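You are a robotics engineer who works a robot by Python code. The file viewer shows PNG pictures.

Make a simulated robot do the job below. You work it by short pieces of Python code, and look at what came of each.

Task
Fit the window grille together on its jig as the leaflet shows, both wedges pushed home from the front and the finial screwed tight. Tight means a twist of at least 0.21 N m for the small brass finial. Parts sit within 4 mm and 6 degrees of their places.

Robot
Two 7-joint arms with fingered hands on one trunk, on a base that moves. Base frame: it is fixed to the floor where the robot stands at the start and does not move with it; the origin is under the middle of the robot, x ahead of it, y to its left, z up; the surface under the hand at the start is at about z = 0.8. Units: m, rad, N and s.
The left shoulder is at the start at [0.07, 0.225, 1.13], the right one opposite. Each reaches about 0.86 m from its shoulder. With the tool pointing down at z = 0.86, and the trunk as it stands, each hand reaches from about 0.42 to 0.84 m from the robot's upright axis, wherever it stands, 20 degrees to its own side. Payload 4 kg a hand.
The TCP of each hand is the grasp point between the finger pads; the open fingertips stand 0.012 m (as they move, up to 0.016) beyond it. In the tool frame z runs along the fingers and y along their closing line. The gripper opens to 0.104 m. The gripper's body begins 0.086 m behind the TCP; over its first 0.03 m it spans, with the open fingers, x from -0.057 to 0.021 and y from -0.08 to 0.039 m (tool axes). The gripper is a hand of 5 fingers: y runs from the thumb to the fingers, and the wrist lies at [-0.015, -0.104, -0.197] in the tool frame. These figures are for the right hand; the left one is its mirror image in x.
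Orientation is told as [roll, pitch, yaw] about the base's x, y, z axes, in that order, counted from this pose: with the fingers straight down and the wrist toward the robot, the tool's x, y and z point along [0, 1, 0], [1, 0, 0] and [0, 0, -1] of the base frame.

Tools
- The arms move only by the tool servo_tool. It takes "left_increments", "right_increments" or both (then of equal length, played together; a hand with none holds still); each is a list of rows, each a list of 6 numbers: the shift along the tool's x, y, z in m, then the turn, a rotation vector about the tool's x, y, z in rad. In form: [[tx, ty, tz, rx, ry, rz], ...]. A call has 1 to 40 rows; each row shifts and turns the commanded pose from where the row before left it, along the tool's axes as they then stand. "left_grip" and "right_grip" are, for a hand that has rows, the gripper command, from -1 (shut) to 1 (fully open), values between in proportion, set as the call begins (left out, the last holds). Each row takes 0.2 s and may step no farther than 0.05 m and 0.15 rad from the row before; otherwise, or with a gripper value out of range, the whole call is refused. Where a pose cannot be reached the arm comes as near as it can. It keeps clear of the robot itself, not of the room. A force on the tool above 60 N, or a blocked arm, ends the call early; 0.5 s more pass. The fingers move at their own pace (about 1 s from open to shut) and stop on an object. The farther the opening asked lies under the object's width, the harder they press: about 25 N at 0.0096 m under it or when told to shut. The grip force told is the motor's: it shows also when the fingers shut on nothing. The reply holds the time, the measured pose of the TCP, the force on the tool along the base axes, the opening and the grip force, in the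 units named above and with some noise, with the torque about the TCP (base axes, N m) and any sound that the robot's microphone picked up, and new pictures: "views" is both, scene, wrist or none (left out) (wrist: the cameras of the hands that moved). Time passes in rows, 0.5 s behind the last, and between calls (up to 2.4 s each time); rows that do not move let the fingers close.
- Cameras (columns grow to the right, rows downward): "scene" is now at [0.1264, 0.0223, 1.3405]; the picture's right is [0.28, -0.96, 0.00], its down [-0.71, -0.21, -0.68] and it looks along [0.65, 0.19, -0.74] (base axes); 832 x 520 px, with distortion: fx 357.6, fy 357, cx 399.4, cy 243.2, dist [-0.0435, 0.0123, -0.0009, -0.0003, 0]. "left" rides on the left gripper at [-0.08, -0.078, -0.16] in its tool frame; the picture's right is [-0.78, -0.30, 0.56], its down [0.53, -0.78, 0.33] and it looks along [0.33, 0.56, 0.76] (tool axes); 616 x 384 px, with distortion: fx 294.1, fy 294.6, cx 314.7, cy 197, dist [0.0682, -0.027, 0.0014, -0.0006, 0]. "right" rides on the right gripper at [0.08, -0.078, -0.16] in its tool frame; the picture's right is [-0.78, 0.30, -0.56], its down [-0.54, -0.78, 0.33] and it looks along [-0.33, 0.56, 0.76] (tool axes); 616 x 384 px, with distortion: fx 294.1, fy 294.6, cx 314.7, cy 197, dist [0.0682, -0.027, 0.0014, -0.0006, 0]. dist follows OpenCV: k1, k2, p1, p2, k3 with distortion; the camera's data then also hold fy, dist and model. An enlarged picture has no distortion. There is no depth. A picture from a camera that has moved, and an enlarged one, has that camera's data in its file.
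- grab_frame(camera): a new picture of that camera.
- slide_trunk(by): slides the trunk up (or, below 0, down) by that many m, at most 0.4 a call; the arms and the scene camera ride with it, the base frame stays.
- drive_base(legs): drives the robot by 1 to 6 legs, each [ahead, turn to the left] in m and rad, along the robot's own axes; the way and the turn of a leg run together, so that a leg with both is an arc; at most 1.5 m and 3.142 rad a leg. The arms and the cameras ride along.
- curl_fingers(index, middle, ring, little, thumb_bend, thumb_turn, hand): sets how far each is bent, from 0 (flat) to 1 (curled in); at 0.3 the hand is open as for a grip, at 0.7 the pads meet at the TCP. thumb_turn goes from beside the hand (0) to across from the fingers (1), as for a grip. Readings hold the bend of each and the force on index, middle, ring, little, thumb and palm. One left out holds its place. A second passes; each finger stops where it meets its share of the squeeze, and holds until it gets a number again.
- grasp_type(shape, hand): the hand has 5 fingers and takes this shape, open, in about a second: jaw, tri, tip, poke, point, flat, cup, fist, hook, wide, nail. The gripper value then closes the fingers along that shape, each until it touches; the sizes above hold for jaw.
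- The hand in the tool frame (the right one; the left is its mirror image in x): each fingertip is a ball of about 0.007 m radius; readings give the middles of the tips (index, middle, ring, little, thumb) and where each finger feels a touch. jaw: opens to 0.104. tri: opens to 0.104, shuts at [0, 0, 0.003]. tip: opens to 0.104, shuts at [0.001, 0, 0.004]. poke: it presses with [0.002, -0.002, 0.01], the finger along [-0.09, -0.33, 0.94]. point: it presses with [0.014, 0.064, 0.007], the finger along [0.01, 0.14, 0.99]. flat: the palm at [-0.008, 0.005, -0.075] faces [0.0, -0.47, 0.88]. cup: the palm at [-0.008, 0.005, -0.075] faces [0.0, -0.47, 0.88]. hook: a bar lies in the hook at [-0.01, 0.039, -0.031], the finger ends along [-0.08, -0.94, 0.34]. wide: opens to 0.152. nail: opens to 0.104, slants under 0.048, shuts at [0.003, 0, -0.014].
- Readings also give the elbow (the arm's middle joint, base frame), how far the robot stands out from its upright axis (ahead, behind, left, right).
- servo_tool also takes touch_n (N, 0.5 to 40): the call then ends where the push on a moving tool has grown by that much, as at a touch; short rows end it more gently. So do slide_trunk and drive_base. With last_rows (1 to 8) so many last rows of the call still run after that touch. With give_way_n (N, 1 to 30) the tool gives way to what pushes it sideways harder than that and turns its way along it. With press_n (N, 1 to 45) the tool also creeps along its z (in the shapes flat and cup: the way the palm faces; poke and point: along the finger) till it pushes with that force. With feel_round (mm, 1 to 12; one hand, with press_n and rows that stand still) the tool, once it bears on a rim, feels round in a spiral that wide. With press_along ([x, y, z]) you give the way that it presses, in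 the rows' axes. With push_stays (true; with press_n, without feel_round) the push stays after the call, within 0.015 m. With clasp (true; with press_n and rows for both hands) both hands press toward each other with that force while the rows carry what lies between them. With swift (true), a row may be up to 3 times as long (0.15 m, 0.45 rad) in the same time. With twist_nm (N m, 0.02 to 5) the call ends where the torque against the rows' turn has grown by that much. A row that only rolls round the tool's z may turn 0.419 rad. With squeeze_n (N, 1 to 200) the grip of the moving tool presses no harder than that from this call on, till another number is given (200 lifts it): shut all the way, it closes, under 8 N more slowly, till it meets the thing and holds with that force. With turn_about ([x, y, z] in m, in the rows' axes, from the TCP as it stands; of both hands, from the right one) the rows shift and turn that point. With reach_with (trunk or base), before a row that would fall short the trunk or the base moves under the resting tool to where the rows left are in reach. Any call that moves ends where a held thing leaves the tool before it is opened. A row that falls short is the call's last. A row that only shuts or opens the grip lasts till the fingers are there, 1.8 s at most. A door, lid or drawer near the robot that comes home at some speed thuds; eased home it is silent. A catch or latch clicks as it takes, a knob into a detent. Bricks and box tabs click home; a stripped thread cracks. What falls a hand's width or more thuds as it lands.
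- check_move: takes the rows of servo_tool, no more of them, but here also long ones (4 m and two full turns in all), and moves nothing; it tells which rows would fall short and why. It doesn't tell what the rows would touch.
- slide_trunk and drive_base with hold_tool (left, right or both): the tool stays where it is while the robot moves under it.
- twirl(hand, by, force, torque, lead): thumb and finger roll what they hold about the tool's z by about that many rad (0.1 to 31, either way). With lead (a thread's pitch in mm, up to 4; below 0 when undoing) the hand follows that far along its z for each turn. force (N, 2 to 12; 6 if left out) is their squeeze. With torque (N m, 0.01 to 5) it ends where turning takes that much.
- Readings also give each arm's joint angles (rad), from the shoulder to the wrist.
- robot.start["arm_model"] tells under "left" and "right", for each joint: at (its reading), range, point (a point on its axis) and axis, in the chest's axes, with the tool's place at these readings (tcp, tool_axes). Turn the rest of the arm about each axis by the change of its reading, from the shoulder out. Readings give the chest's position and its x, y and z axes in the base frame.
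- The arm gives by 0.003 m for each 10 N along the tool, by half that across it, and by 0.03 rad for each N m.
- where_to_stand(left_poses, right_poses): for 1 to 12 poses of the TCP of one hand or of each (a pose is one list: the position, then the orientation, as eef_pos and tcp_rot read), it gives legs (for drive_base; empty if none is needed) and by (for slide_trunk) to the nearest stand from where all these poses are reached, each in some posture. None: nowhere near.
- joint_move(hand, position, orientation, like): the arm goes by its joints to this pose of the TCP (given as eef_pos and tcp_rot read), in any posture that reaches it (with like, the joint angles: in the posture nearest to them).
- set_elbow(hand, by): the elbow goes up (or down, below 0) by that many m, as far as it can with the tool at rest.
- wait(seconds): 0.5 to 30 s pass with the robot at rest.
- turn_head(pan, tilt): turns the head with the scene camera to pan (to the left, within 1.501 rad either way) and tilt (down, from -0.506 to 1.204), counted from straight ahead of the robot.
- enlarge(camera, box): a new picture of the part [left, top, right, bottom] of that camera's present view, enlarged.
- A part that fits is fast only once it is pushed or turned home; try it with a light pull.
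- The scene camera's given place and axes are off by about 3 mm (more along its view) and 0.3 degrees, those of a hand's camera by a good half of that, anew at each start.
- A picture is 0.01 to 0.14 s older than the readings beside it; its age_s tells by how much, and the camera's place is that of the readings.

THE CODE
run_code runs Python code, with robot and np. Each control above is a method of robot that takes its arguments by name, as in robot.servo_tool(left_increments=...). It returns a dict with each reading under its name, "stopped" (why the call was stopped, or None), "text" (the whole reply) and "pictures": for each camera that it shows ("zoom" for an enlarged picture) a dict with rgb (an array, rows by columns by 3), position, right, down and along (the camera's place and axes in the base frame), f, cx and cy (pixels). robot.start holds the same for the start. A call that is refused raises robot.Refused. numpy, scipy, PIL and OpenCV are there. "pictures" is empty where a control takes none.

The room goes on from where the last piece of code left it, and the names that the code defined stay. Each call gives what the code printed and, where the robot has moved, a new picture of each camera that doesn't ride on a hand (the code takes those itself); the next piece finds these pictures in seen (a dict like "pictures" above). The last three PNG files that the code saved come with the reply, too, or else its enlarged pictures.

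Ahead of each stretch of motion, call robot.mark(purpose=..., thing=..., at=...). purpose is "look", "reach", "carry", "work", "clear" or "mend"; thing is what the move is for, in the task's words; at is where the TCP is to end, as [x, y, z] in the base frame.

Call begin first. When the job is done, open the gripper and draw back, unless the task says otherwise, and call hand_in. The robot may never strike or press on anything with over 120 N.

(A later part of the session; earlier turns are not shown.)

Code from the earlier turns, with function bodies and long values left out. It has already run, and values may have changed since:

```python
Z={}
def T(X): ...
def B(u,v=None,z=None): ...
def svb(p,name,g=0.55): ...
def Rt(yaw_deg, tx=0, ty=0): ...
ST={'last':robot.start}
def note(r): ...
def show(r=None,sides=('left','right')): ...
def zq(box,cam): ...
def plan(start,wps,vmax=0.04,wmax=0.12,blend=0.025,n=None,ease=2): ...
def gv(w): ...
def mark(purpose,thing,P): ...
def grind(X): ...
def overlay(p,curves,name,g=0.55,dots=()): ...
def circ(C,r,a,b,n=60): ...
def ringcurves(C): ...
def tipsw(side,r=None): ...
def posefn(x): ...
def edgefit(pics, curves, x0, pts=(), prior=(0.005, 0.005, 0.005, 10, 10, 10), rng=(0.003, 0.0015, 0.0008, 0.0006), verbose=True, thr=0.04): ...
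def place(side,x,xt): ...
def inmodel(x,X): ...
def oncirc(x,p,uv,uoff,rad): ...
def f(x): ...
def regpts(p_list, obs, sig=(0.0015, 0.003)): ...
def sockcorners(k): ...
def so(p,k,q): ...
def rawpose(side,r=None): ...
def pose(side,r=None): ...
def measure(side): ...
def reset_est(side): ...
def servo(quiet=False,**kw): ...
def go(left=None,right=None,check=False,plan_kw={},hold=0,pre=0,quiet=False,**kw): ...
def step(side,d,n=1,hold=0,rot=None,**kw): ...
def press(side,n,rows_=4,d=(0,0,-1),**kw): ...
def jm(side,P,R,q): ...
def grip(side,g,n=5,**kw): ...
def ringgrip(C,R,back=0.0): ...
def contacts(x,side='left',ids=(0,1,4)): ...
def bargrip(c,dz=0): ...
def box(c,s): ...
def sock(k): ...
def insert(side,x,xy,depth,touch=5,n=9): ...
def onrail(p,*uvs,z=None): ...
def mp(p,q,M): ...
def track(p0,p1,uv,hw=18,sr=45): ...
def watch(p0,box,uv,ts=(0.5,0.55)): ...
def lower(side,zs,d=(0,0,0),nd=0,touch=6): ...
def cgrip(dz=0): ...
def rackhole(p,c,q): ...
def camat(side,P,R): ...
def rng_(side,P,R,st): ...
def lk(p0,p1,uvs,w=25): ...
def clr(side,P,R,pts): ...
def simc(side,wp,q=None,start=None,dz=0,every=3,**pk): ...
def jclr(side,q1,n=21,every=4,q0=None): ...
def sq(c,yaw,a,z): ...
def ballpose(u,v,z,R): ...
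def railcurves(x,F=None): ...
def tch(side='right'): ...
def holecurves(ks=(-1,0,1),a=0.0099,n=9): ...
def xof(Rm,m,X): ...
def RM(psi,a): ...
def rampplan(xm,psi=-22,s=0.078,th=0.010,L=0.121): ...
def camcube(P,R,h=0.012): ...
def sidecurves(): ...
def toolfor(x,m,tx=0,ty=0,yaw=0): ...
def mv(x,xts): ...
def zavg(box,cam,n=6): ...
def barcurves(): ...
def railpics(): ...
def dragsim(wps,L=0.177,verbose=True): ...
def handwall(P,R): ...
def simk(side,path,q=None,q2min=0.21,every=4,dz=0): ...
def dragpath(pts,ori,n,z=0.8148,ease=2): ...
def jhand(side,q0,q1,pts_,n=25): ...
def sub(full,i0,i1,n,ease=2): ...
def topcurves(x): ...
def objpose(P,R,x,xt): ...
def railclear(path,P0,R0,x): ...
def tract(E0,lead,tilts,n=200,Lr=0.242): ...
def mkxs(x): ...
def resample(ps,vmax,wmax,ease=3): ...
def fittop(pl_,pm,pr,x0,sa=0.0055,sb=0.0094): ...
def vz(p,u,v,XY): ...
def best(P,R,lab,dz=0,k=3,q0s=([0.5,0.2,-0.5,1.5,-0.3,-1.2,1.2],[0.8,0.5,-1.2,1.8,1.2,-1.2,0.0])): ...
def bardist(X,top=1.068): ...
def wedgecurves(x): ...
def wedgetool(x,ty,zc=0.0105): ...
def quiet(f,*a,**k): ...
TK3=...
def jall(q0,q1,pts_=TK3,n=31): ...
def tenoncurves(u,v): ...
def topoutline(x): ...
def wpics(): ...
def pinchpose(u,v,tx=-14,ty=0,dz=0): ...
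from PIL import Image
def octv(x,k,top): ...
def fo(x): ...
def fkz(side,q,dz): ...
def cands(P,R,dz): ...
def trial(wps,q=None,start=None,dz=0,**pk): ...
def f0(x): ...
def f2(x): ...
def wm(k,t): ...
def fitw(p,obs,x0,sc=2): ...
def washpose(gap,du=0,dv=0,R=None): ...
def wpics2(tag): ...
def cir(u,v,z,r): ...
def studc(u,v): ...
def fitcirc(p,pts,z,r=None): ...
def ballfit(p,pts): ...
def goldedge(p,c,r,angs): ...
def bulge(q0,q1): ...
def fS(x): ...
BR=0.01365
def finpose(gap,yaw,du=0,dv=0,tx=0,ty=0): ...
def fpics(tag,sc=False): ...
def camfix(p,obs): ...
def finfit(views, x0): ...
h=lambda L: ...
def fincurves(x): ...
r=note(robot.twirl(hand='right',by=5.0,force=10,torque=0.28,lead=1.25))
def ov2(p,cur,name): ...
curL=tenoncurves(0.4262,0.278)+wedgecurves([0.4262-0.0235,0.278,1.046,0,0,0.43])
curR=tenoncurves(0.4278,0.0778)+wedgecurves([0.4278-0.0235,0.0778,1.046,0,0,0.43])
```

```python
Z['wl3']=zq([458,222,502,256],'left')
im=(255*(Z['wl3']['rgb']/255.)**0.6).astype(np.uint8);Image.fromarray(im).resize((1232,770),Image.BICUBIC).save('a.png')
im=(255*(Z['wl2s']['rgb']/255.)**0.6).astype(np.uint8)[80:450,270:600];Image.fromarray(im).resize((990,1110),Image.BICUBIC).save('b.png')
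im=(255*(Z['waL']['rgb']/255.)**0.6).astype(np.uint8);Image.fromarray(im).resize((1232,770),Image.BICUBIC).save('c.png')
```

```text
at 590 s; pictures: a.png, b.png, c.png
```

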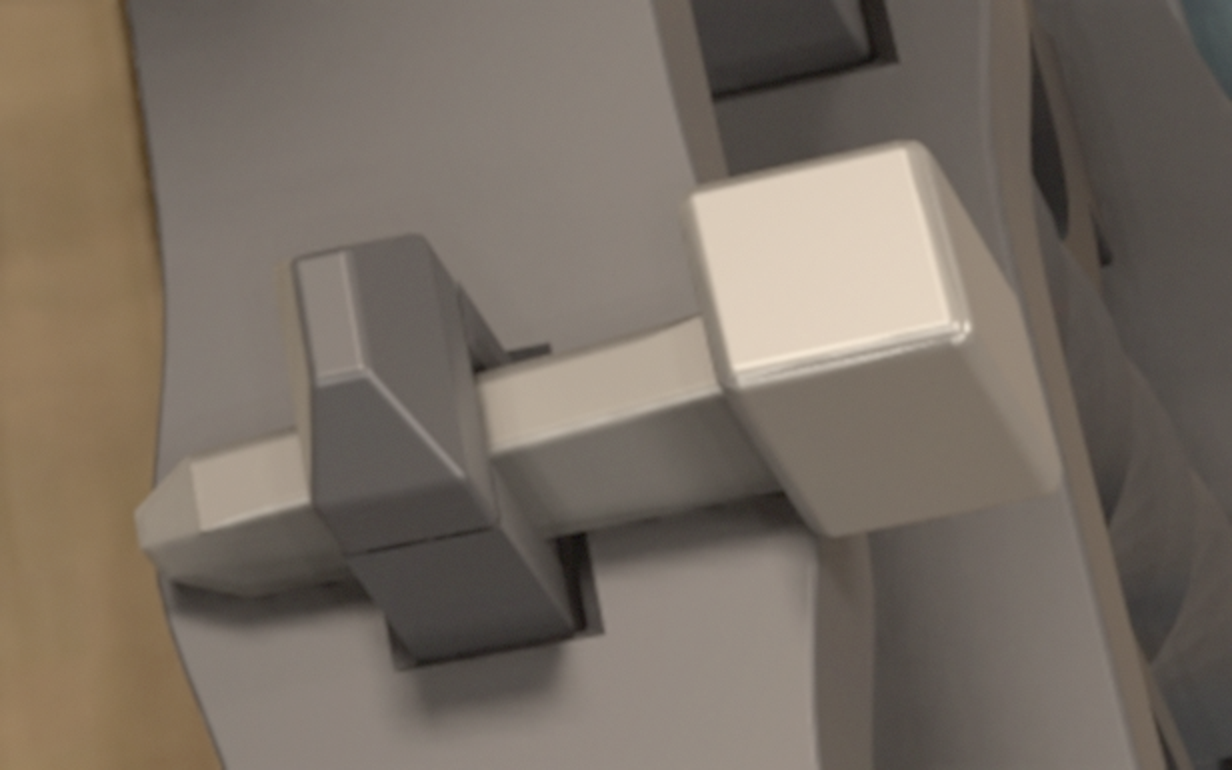

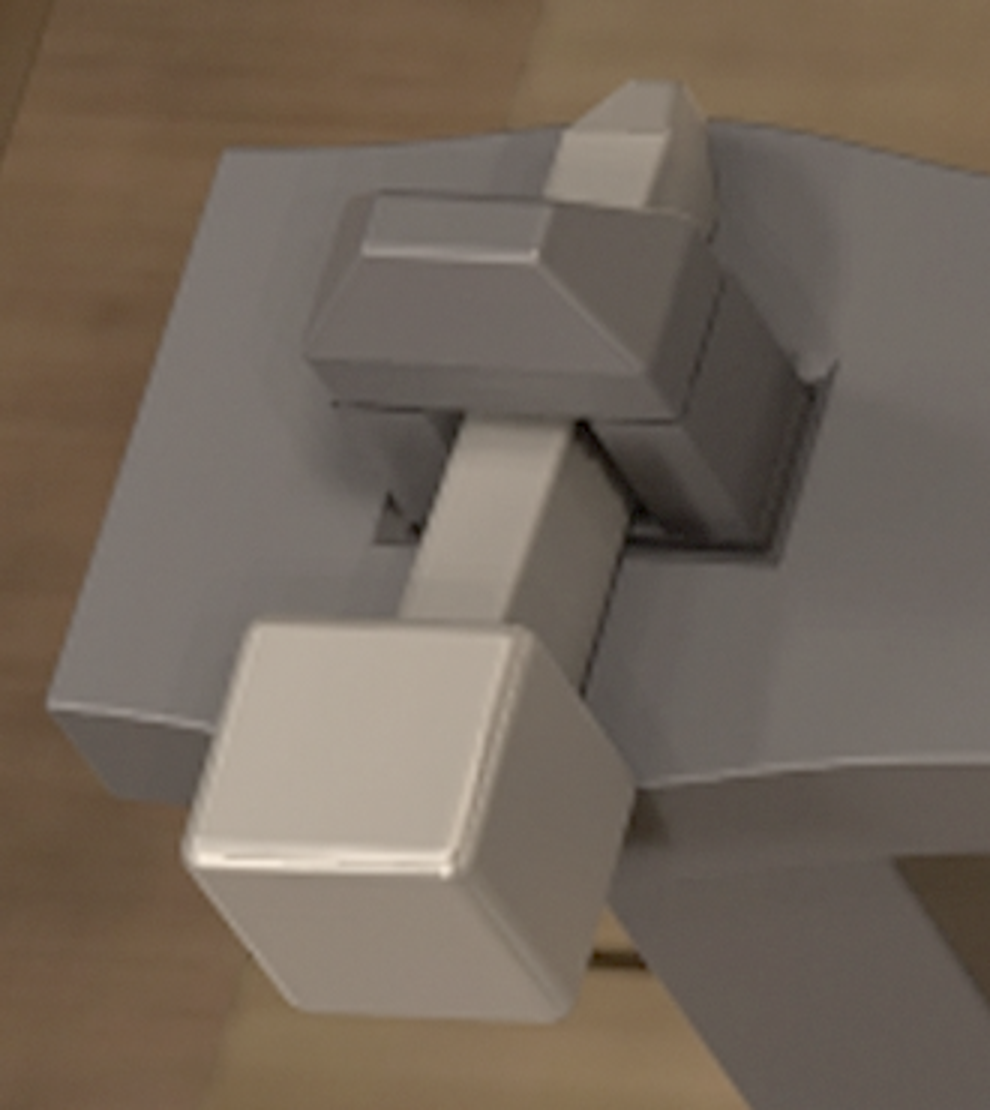

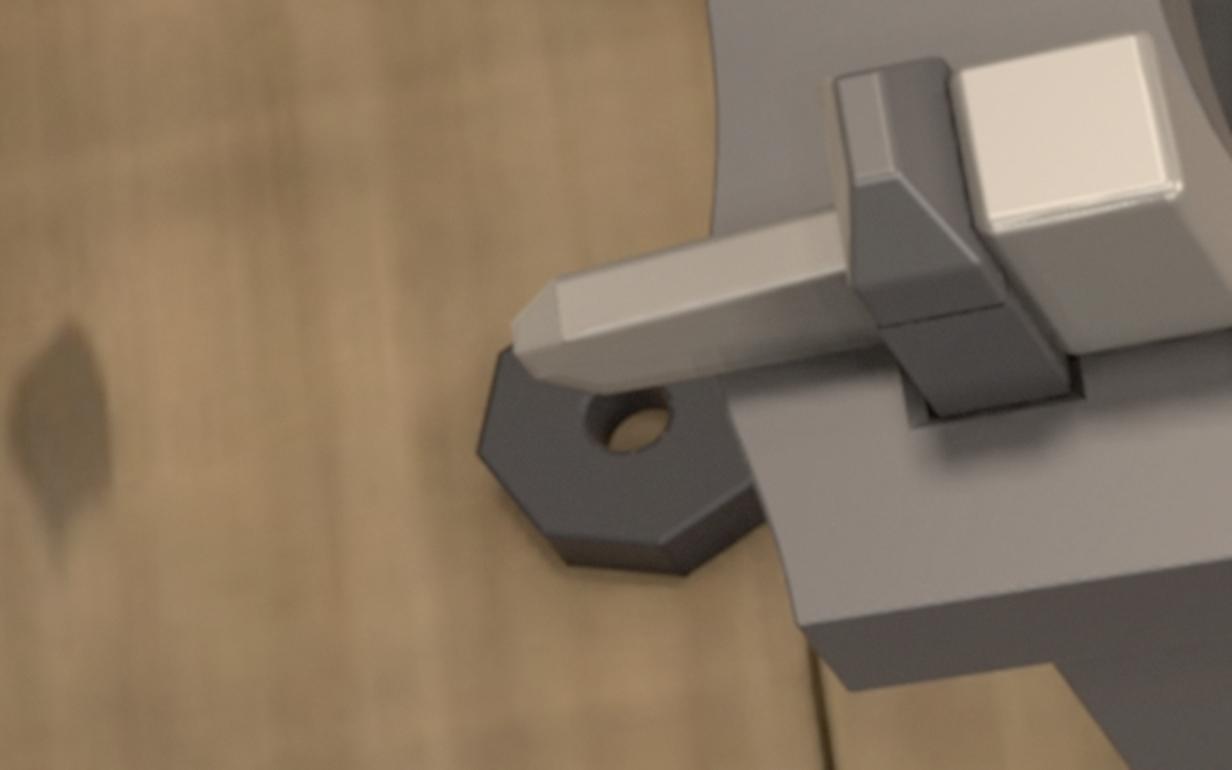

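```python
P,R=pose('right')
TKs=np.vstack([[[0,0.032,0.011],[0,-0.034,0.012]],TK3[3:]])
def findist(X):
    t=T(X);return min(np.linalg.norm(t-[0.4278,0.1786,1.077])-BR,bardist(X))
for first in ('L','R'):
    seq=[(0.4262,0.2783),(0.4276,0.0780)]
    if first=='R': seq=seq[::-1]
    Pa,Ra=pinchpose(seq[0][0]-0.005,seq[0][1],ty=10);Pb,Rb=pinchpose(seq[1][0]-0.005,seq[1][1],ty=10)
    print(first)
    path,q1=trial([(P+[0,0,0.028],R),(Pa+[0,0,0.03],Ra),(Pa,Ra)],vmax=0.03,wmax=0.13,blend=0.008)
    print('   hand clr',[round(float(min(findist(p+r_@k) for k in TKs)),3) for p,r_ in path])
    path,q2=trial([(Pa+[0,0,0.03],Ra),(Pb+[0,0,0.03],Rb),(Pb,Rb)],q=q1,start=(Pa,Ra),vmax=0.03,wmax=0.13,blend=0.008)
    print('   hand clr',[round(float(min(findist(p+r_@k) for k in TKs)),3) for p,r_ in path])
```

```text
L
 min cam,wrist,fore,wall,margin,handwall [0.182 0.06  0.107 0.097 0.199 0.495] n 14 q [ 0.75 -0.15 -1.52  1.55 -0.17 -1.76  1.78]
   hand clr [0.018, 0.022, 0.016, 0.012, 0.014, 0.022, 0.032, 0.035, 0.033, 0.032, 0.031, 0.026, 0.018, 0.016]
 min cam,wrist,fore,wall,margin,handwall [0.182 0.06  0.11  0.032 0.092 0.375] n 11 q [ 0.67  0.45 -1.59  2.2  -0.24 -1.82  1.82]
   hand clr [0.018, 0.026, 0.034, 0.037, 0.016, 0.015, 0.036, 0.036, 0.026, 0.017, 0.016]
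R
 min cam,wrist,fore,wall,margin,handwall [0.182 0.06  0.144 0.043 0.247 0.375] n 14 q [-0.    0.24 -0.94  2.2  -0.64 -1.51  1.17]
   hand clr [0.018, 0.024, 0.018, 0.013, 0.013, 0.018, 0.027, 0.038, 0.038, 0.038, 0.031, 0.026, 0.017, 0.016]
 min cam,wrist,fore,wall,margin,handwall [0.182 0.06  0.107 0.046 0.154 0.375] n 11 q [ 0.75 -0.15 -1.52  1.55 -0.17 -1.76  1.78]
   hand clr [0.017, 0.026, 0.036, 0.036, 0.015, 0.016, 0.037, 0.034, 0.026, 0.018, 0.016]
at 590 s; pictures: none, as the robot has not moved
```

```python
P,R=pose('right')
Pa,Ra=pinchpose(0.4262-0.0048,0.2786,ty=10,dz=-0.0008)
mark('mend','left wedge (worked out; push it home again)',Pa)
wps=[(P+[0,0,0.032],R),(Pa+B(np.array([0.004,-0.03,0.04])),Rt(18,-11,8)),(Pa+[0,0,0.028],Ra),(Pa+[0,0,0.012],Ra)]
path,q1=trial(wps,vmax=0.025,wmax=0.13,blend=0.008)
cl=[round(float(min(findist(p+r_@k) for k in TKs)),3) for p,r_ in path];print(cl)
if min(cl)>0.012:
    r=go(right=wps,plan_kw=dict(vmax=0.025,wmax=0.13,blend=0.008),right_grip=gv(0.05),pre=2,hold=1);tch()
    tw=tipsw('right')
    pl=zq([430,205,540,285],'left');pr=zq([250,195,380,315],'right');Z['m2L']=pl;Z['m2R']=pr
    cur=tenoncurves(0.4262,0.2786)+wedgecurves([0.4262-0.0222,0.2786,1.046,0,0,0.43])
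    for p_,n in((pl,'a'),(pr,'b')):
        im=overlay(p_,cur,None,dots=[(tw[0],0.007),(tw[4],0.007)]);Image.fromarray(im).resize((1232,770),Image.BICUBIC).save(n+'.png')
```

```text
min cam,wrist,fore,wall,margin,handwall [0.182 0.069 0.111 0.097 0.209 0.495] n 14 q [ 0.78 -0.15 -1.53  1.57 -0.13 -1.78  1.79]
[0.018, 0.022, 0.021, 0.016, 0.015, 0.02, 0.027, 0.037, 0.04, 0.037, 0.032, 0.028, 0.021, 0.018]
t 595.0 stopped None chest [0.0292, 0.0086, 1.4402]
  right T [0.4151 0.2761 1.0752] yaw,ru,rv [  2.54   9.56 -14.18] F [-1.2 -0.2 -0.2] M [-0.02  0.05 -0.02] w 0.0499 gf 0.1 elb [ 0.365 -0.071  1.218]
    q [0.801, -0.145, -1.548, 1.567, -0.108, -1.789, 1.81] ff [0.0, 0.0, 0.0, 0.0, 0.1, 0.1]
  > right joints allow a turn about the tool's z of: [0.175, -2.094]
    est right [0.4153 0.2767 1.0755]
   tips [[-0.0001, 0.0321, 0.0045], [-0.0088, -0.004, -0.0467], [-0.0249, -0.0069, -0.0564], [0.0014, -0.0329, 0.0033]] 
   touch None
at 595 s; pictures: scene, a.png, b.png
```

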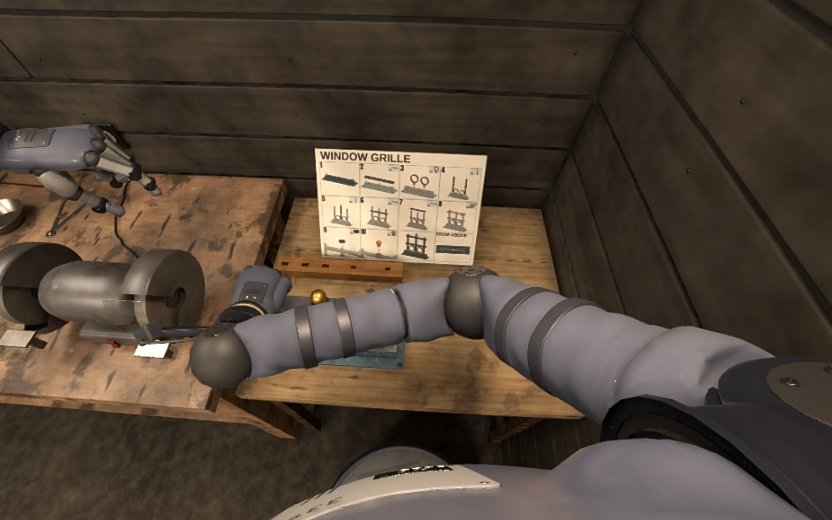

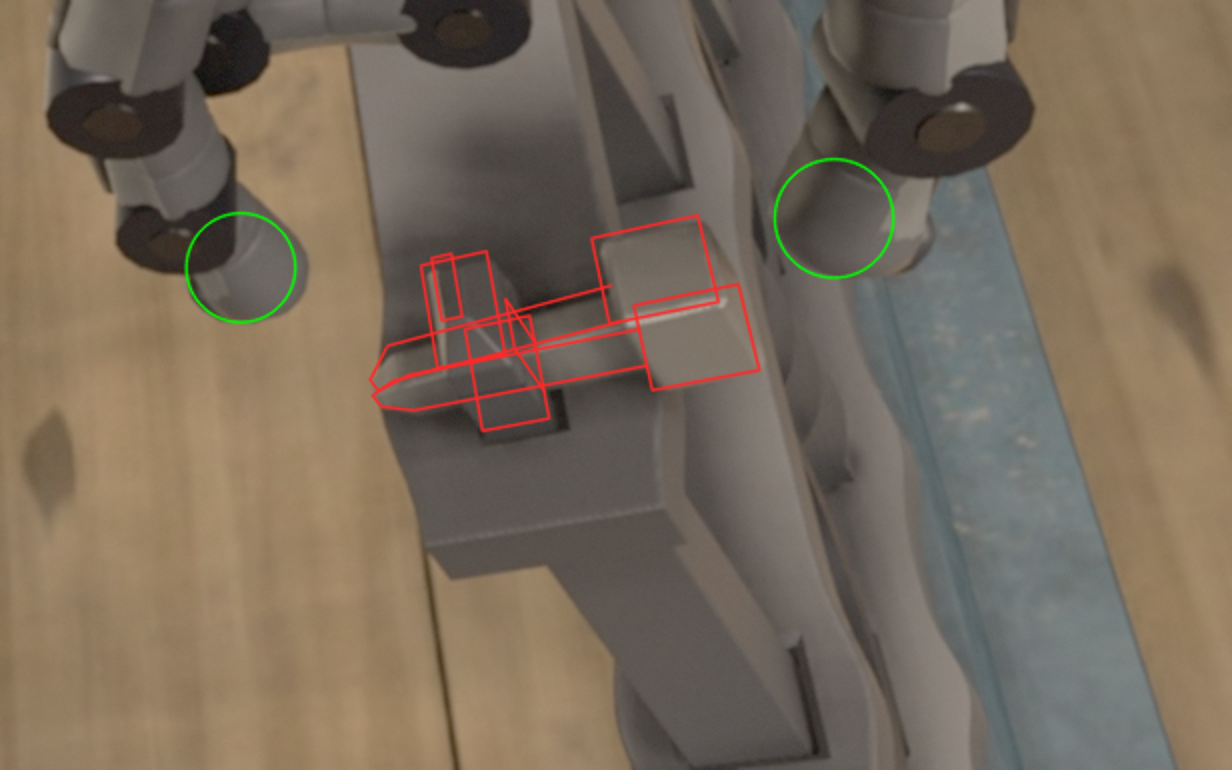

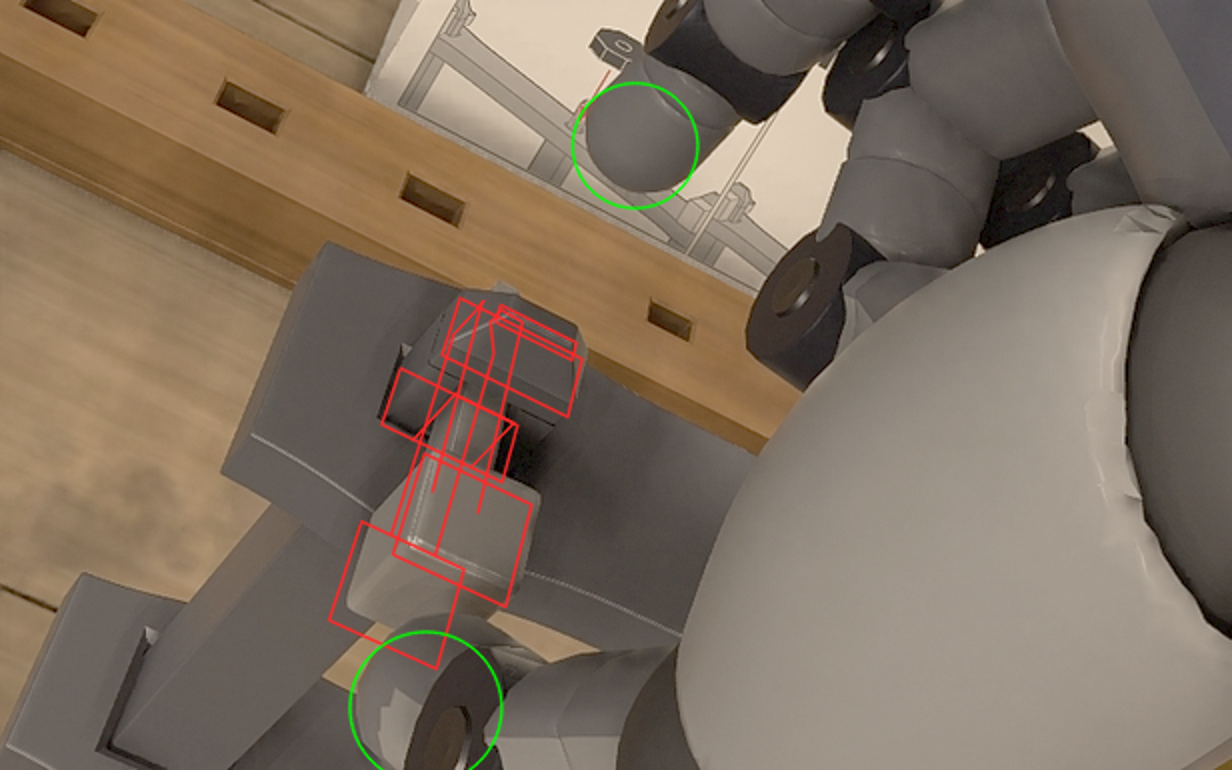

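```python
Pa2=Pa+B(np.array([0.001,0.0004,0]))
r=go(right=[(Pa2,Ra)],plan_kw=dict(vmax=0.008,wmax=0.1,ease=1),touch_n=5,quiet=True)
r=grip('right',gv(0.026),n=2,squeeze_n=12);tch()
def wl(tag):
    Z['wl'+tag]=zq([440,215,520,275],'left');im=(255*(Z['wl'+tag]['rgb']/255.)**0.55).astype(np.uint8);Image.fromarray(im).resize((1232,770),Image.BICUBIC).save('a.png')
    Z['wr'+tag]=zq([260,200,380,310],'right');svb(Z['wr'+tag],'b.png')
wl('4')
```

```text
t 597.8 stopped None chest [0.029, 0.0084, 1.4402]
  right T [0.4156 0.2767 1.0642] yaw,ru,rv [  2.53   9.44 -14.29] F [ 0.1 -0.5 -0.7] M [ 0.    0.   -0.01] w 0.0262 gf 0.0 elb [ 0.36  -0.068  1.211]
    q [0.787, -0.147, -1.559, 1.534, -0.12, -1.759, 1.822] ff [0.3, 0.1, 0.1, 0.1, 0.0, 0.0]
  > right joints allow a turn about the tool's z of: [0.175, -2.793]
    est right [0.4154 0.2773 1.0637]
   tips [[-0.0003, 0.0201, 0.0037], [-0.0088, -0.004, -0.0467], [-0.0249, -0.0069, -0.0564], [-0.0005, -0.0212, 0.0029]] 
   touch None
at 598 s; pictures: scene, a.png, b.png
```

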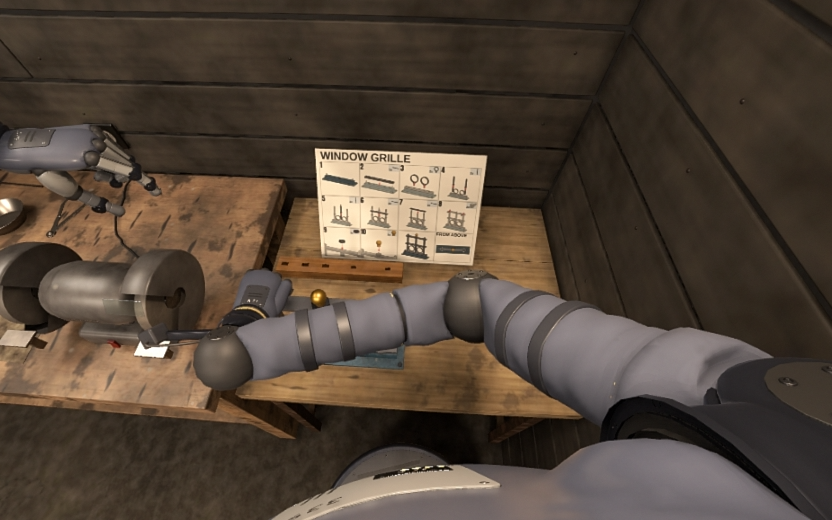

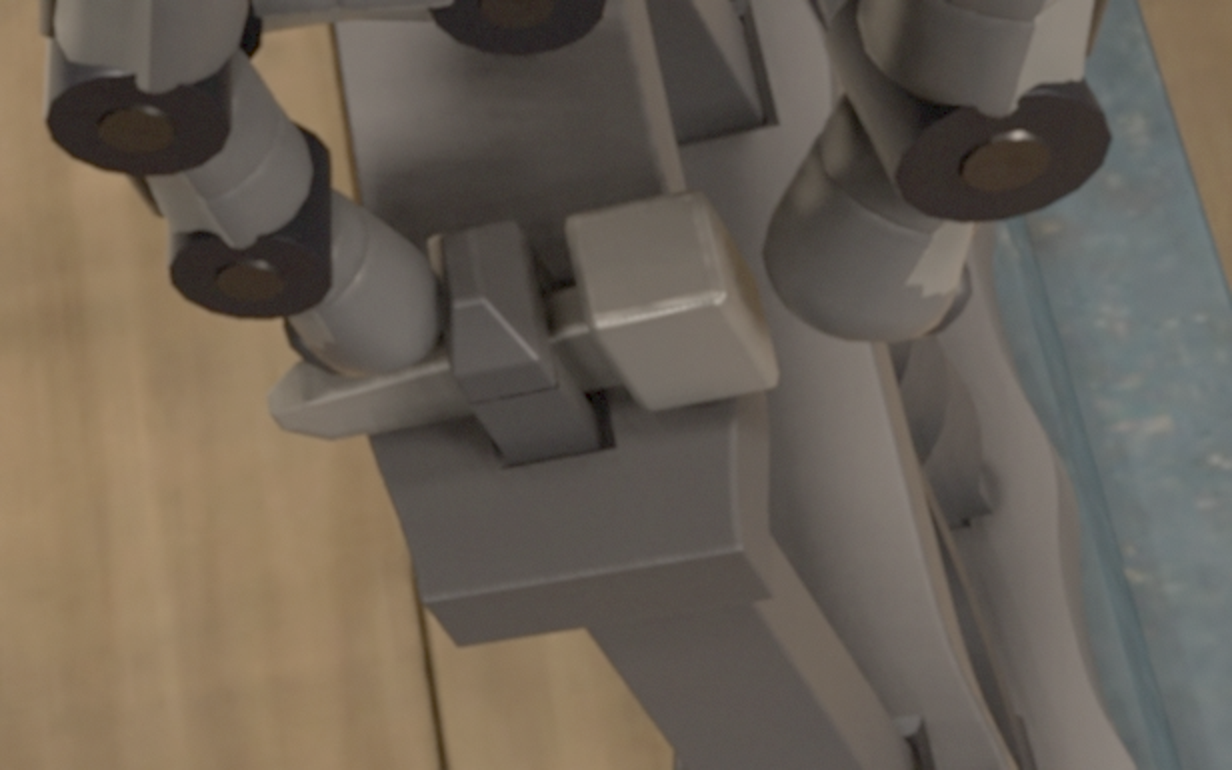

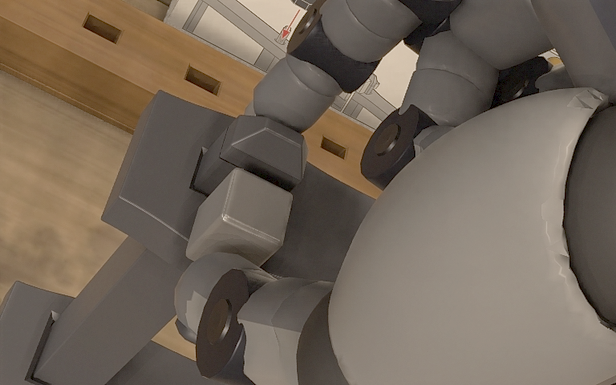

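```python
Z['wl5']=zq([458,222,502,256],'left')
im=(255*(Z['wl5']['rgb']/255.)**0.55).astype(np.uint8);Image.fromarray(im).resize((1232,770),Image.BICUBIC).save('a.png')
Z['wr5']=zq([290,225,340,290],'right');im=(255*(Z['wr5']['rgb']/255.)**0.55).astype(np.uint8);Image.fromarray(im).resize((1232,770),Image.BICUBIC).save('b.png')
svb(Z['lf8'],'c.png',1)
print(ST['last']['text'])
```

```text
t: 597.8
left_eef_pos: [0.3382, 0.5168, 1.2757]
left_tcp_rot: [-0.002, -0.348, -0.961]
left_wrist_force: [-0.8, 0.2, 0.8]
left_mean force: [0.03, -0.17, 0.04]
left_ft_torque: [-0.01, 0.01, 0.01]
left_width: 0.0498
left_grip_force: 0.1
left_shape: tip
left_bend: [0.51, 0.93, 0.95, 0.97, 0.5, 1.0]
left_finger forces: [0.1, 0.1, 0.0, 0.0, 0.0, 0.0]
left_fingertips: [[-0.0007, 0.0319, 0.0035], [0.0077, -0.0047, -0.0481], [0.0249, -0.0074, -0.0559], [0.0373, -0.0075, -0.0611], [0.0007, -0.0323, 0.0031]]
left_joint angles: [1.096, 1.054, -0.915, 1.424, 2.239, -1.407, -1.22]
left_elbow: [-0.033, 0.5599, 1.3696]
right_eef_pos: [0.3295, 0.3751, 1.0642]
right_tcp_rot: [0.17, -0.246, 0.265]
right_wrist_force: [0.2, -0.5, -0.7]
right_mean force: [0.26, 0.08, 0.01]
right_ft_torque: [0.0, 0.0, -0.01]
right_width: 0.0262
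right_grip_force: 0.0
right_shape: tip
right_bend: [0.59, 0.93, 0.95, 0.96, 0.61, 1.0]
right_finger forces: [0.3, 0.1, 0.1, 0.1, 0.0, 0.0]
right_fingertips: [[-0.0003, 0.0201, 0.0037], [-0.0088, -0.004, -0.0467], [-0.0249, -0.0069, -0.0564], [-0.0364, -0.0074, -0.0621], [-0.0005, -0.0212, 0.0029]]
right_joint angles: [0.787, -0.147, -1.559, 1.534, -0.12, -1.759, 1.822]
right_elbow: [0.3649, 0.0282, 1.2111]
right joints allow a turn about the tool's z of: [0.175, -2.793]
trunk travel left (down, up): [-0.934, 0.006]
robot x, y, heading: [0.0266, 0.007, 0.548]
stands out: [0.59, 0.27, 0.576, 0.308]
chest position: [0.029, 0.0084, 1.4402]
chest axes: [[0.856, 0.517, -0.0002], [-0.517, 0.856, -0.0002], [0.0, 0.0003, 1.0]]
head pan, tilt: [-0.22, 0.948]
at 598 s; pictures: a.png, b.png, c.png
```

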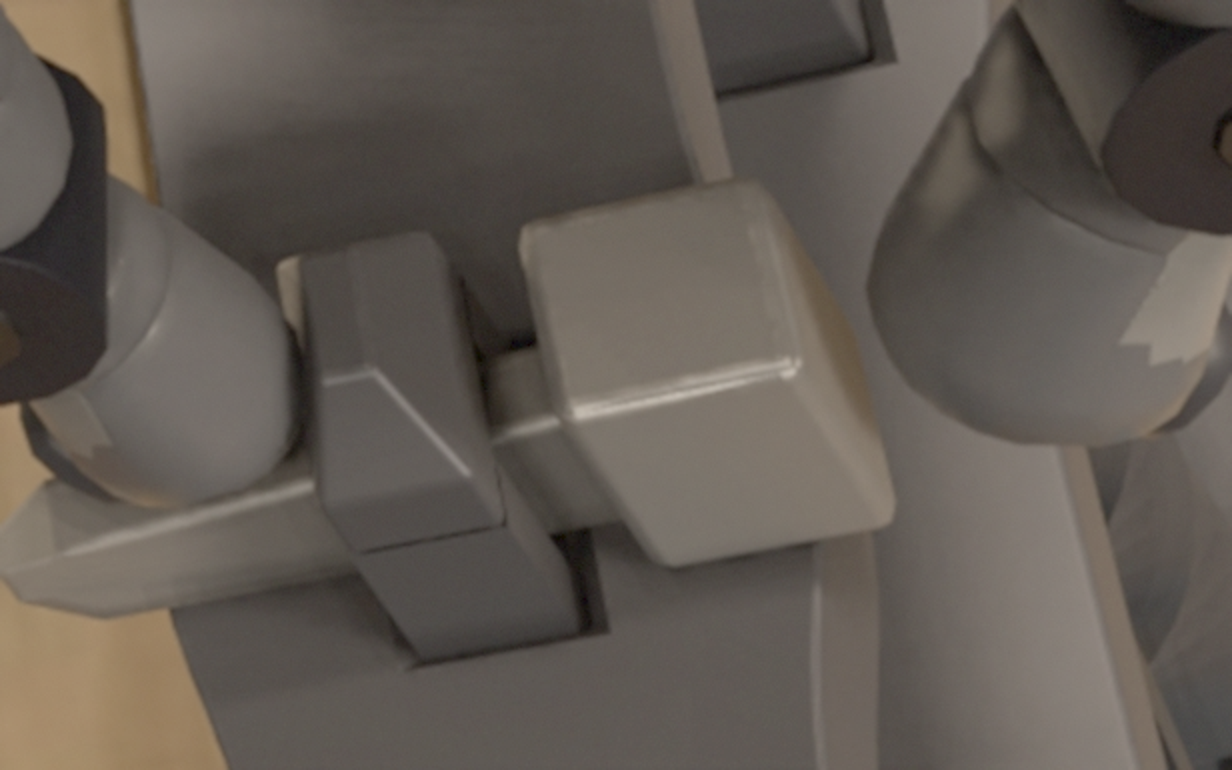

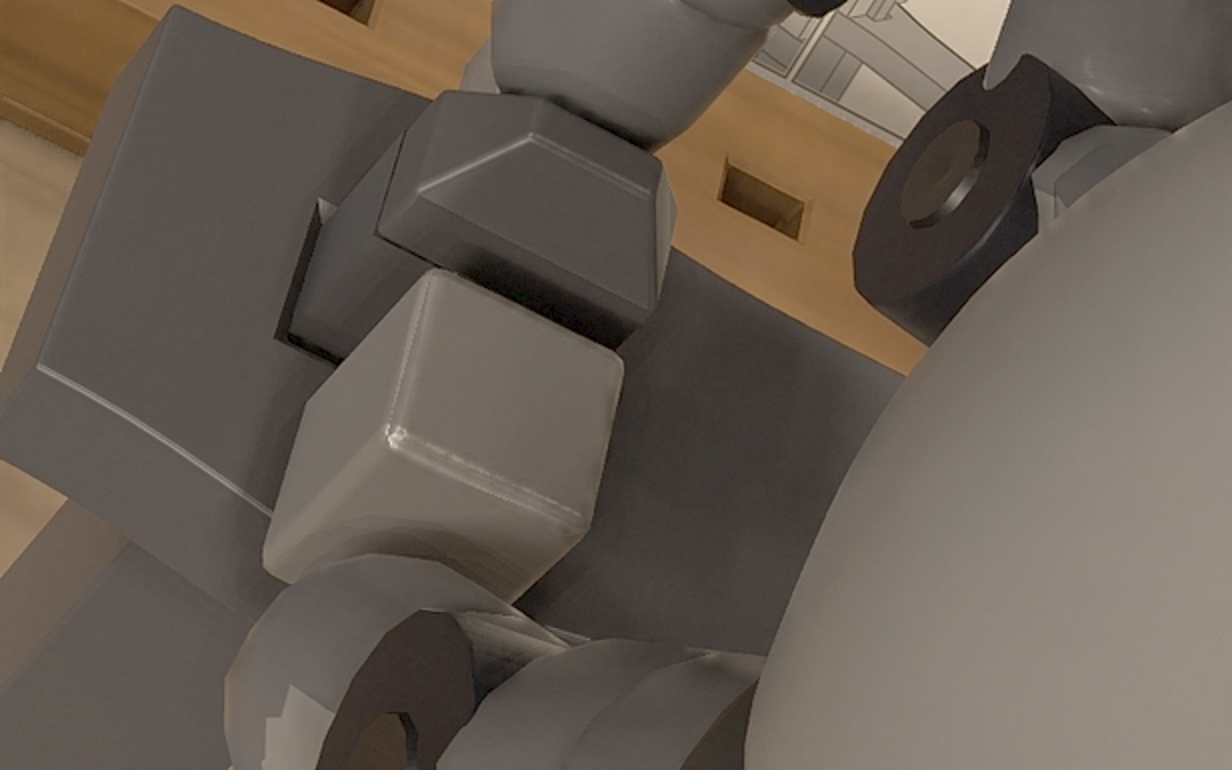

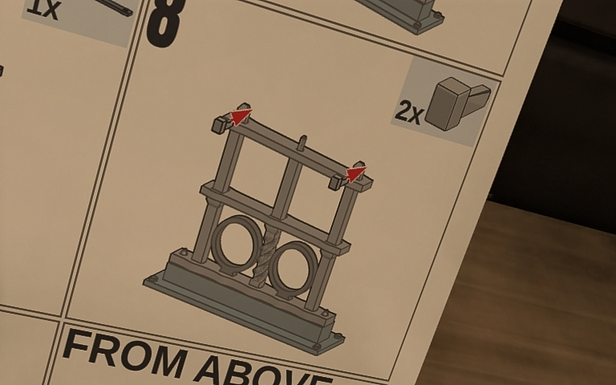

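```python
ims=[]
def snapL(box=[458,222,502,256]):
    p=zq(box,'left');ims.append((255*(p['rgb']/255.)**0.55).astype(np.uint8));return p
snapL()
r=step('right',np.array([0.0028,0,0]),n=4,hold=1,right_grip=-1,squeeze_n=2);tch();snapL()
r=grip('right',-1,n=1,squeeze_n=5);tch();snapL()
Image.fromarray(np.vstack(ims)).save('a.png')
```

```text
t 603.8 stopped None chest [0.0289, 0.0082, 1.4402]
  right T [0.4173 0.2788 1.0632] yaw,ru,rv [  2.51   9.45 -14.18] F [-0.5 -0.2 -0.3] M [-0.01  0.01  0.  ] w 0.0165 gf 2.0 elb [ 0.36  -0.068  1.212]
    q [0.789, -0.147, -1.555, 1.529, -0.12, -1.754, 1.819] ff [2.2, 0.0, 0.0, 0.0, 2.9, 0.0]
  > right joints allow a turn about the tool's z of: [0.175, -2.094]
    est right [0.4179 0.2778 1.0637]
   tips [[-0.0002, 0.0191, 0.0034], [-0.0075, -0.0038, -0.0509], [-0.0249, -0.0057, -0.0592], [0.0001, -0.0128, 0.0033]] 
   touch [[0.0001, 0.0129, 0.0055], None, None, None, [-0.0003, -0.0073, 0.0052]]
t 605.4 stopped None chest [0.0288, 0.0082, 1.4402]
  right T [0.4174 0.2788 1.0632] yaw,ru,rv [  2.53   9.44 -14.29] F [-1.2 -0.7 -0.4] M [-0.   -0.04 -0.03] w 0.0163 gf 4.5 elb [ 0.36  -0.068  1.212]
    q [0.789, -0.147, -1.555, 1.529, -0.12, -1.754, 1.819] ff [4.7, 0.1, 0.0, 0.0, 5.3, 0.1]
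  > right joints allow a turn about the tool's z of: [0.175, -2.094]
    est right [0.4179 0.2778 1.0637]
   tips [[-0.0004, 0.0178, 0.0044], [-0.008, -0.0036, -0.0543], [-0.0255, -0.0061, -0.0617], [0.0, -0.0123, 0.0036]] 
   touch [[0.0003, 0.0141, 0.0054], None, None, None, [-0.0008, -0.0078, 0.0046]]
at 606 s; pictures: scene, a.png
```

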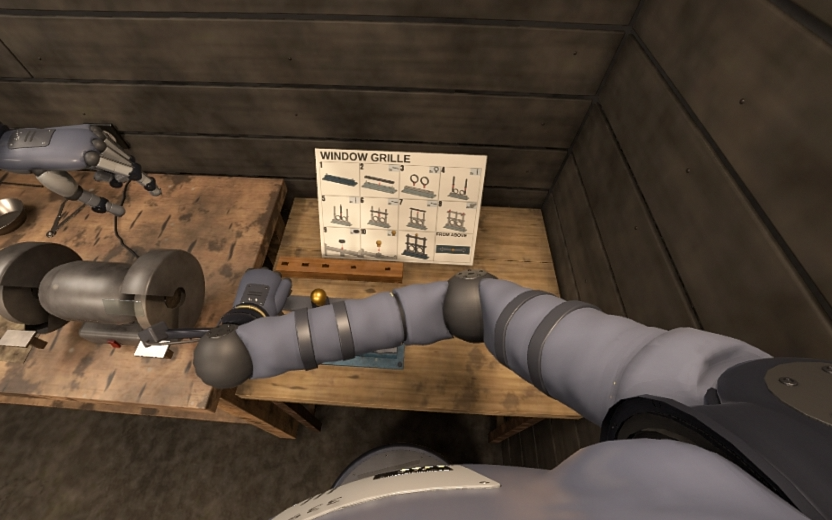

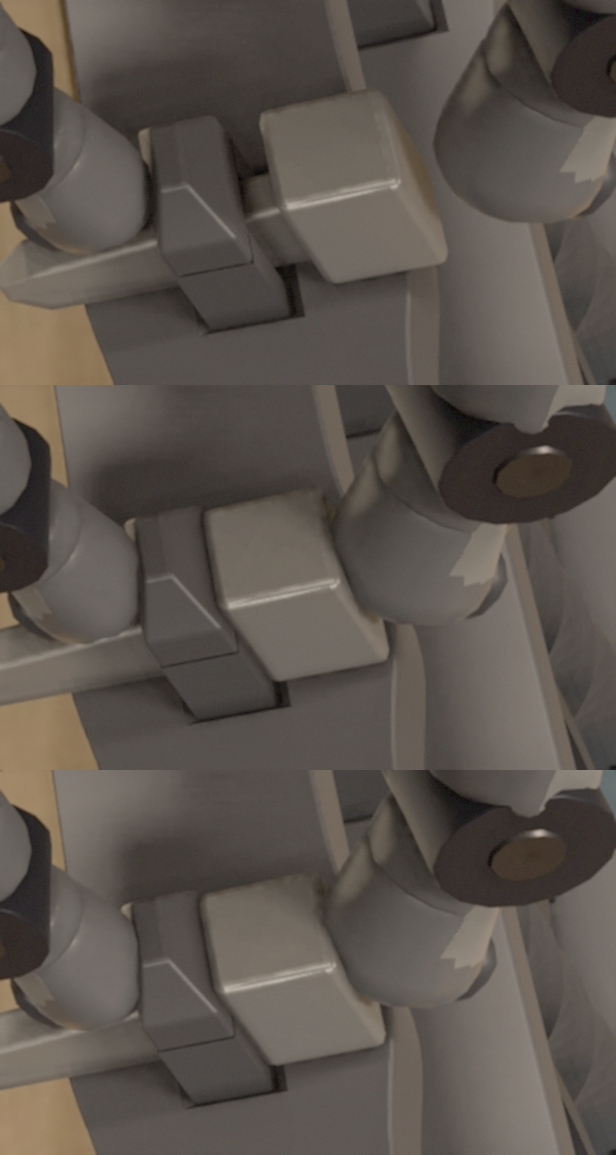

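```python
r=step('right',np.array([0.001,0,0]),n=2,hold=1,right_grip=-1,squeeze_n=11);tch()
P,R=pose('right')
Pb,Rb=pinchpose(0.4276-0.0044,0.0786,ty=10,dz=-0.0008)
mark('mend','right wedge (worked out; push it home again)',Pb)
Pmid=B(0.428,0.178,1.100)
wps=[(P+B(np.array([0.002,0,0.024])),R),(Pmid+B(np.array([0,0.035,0])),R),(Pmid+B(np.array([0,-0.035,0])),Rb),(Pb+[0,0,0.027],Rb),(Pb+[0,0,0.012],Rb)]
pk=dict(vmax=0.026,wmax=0.13,blend=0.008)
path,q1=trial(wps,**pk)
fine=plan((P,R),wps,n=80,**pk)
TKs2=np.vstack([[[0,0.032,0.004],[0,-0.033,0.003],[0,0.034,0.009],[0,-0.036,0.01],[-0.009,0.012,-0.036]],TK3[3:]])
print('ball clr',min(np.linalg.norm(T(p+r_@k)-[0.4278,0.1786,1.077])-BR-0.007 for p,r_ in fine for k in TKs2))
```

```text
t 608.7 stopped None chest [0.0288, 0.0085, 1.4402]
  right T [0.4188 0.2776 1.0637] yaw,ru,rv [  2.69   9.5  -14.18] F [-0.7  1.1  0.3] M [-0.06  0.02  0.03] w 0.0171 gf 11.0 elb [ 0.361 -0.069  1.212]
    q [0.789, -0.145, -1.555, 1.531, -0.119, -1.752, 1.819] ff [9.9, 0.0, 0.0, 0.0, 10.6, 0.0]
  > right joints allow a turn about the tool's z of: [0.175, -2.094]
    est right [0.4189 0.2779 1.0638]
   tips [[-0.0004, 0.0178, 0.0044], [-0.0082, -0.0025, -0.0576], [-0.0247, -0.0045, -0.0659], [0.0, -0.0123, 0.0036]] 
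   touch [[-0.0002, 0.0131, 0.0045], None, None, None, [-0.0001, -0.007, 0.0039]]
 min cam,wrist,fore,wall,margin,handwall [0.183 0.064 0.111 0.037 0.108 0.376] n 12 q [ 0.73  0.44 -1.62  2.22 -0.19 -1.85  1.85]
ball clr 0.012073693384934102
at 609 s; pictures: scene
```

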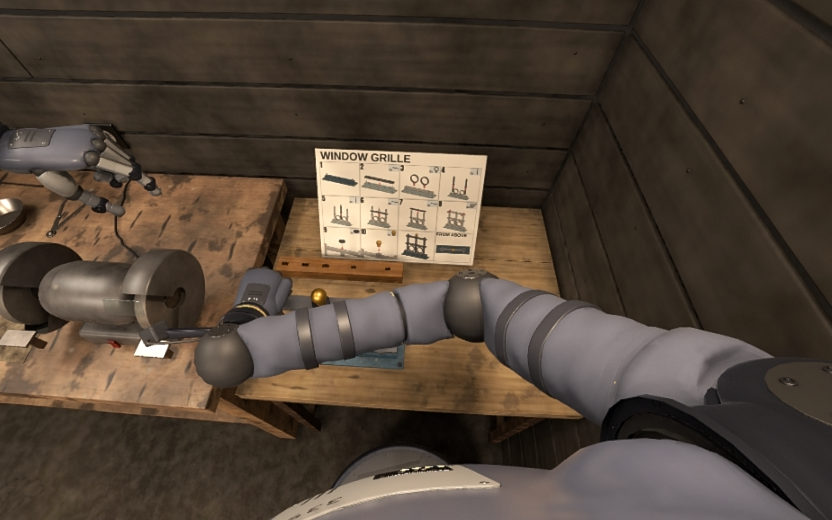

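```python
r=go(right=wps,plan_kw=pk,right_grip=gv(0.052),pre=2,hold=1);tch()
tw=tipsw('right')
pl=zq([430,105,530,175],'left');pr=zq([250,195,380,315],'right');Z['m3L']=pl;Z['m3R']=pr
cur=tenoncurves(0.4276,0.0786)+wedgecurves([0.4276-0.0222,0.0786,1.046,0,0,0.43])
for p_,n in((pl,'a'),(pr,'b')):
    im=overlay(p_,cur,None,dots=[(tw[0],0.007),(tw[4],0.007)]);Image.fromarray(im).resize((1232,770),Image.BICUBIC).save(n+'.png')
svb(zq([458,222,502,256],'left'),'c.png')
```

```text
t 615.7 stopped None chest [0.0288, 0.0085, 1.4402]
  right T [0.4178 0.0768 1.0765] yaw,ru,rv [  3.23   9.72 -14.3 ] F [-0.2 -0.1  0.3] M [0.   0.   0.01] w 0.0522 gf 0.1 elb [ 0.389 -0.261  1.211]
    q [0.737, 0.443, -1.614, 2.218, -0.192, -1.85, 1.843] ff [0.0, 0.0, 0.0, 0.0, 0.0, 0.1]
  > right joints allow a turn about the tool's z of: [0.873, -2.269]
    est right [0.4172 0.0774 1.0761]
   tips [[-0.0004, 0.0328, 0.0034], [-0.009, -0.0037, -0.0471], [-0.0252, -0.0068, -0.0549], [-0.0005, -0.0342, 0.0033]] 
   touch None
at 616 s; pictures: scene, a.png, b.png, c.png
```

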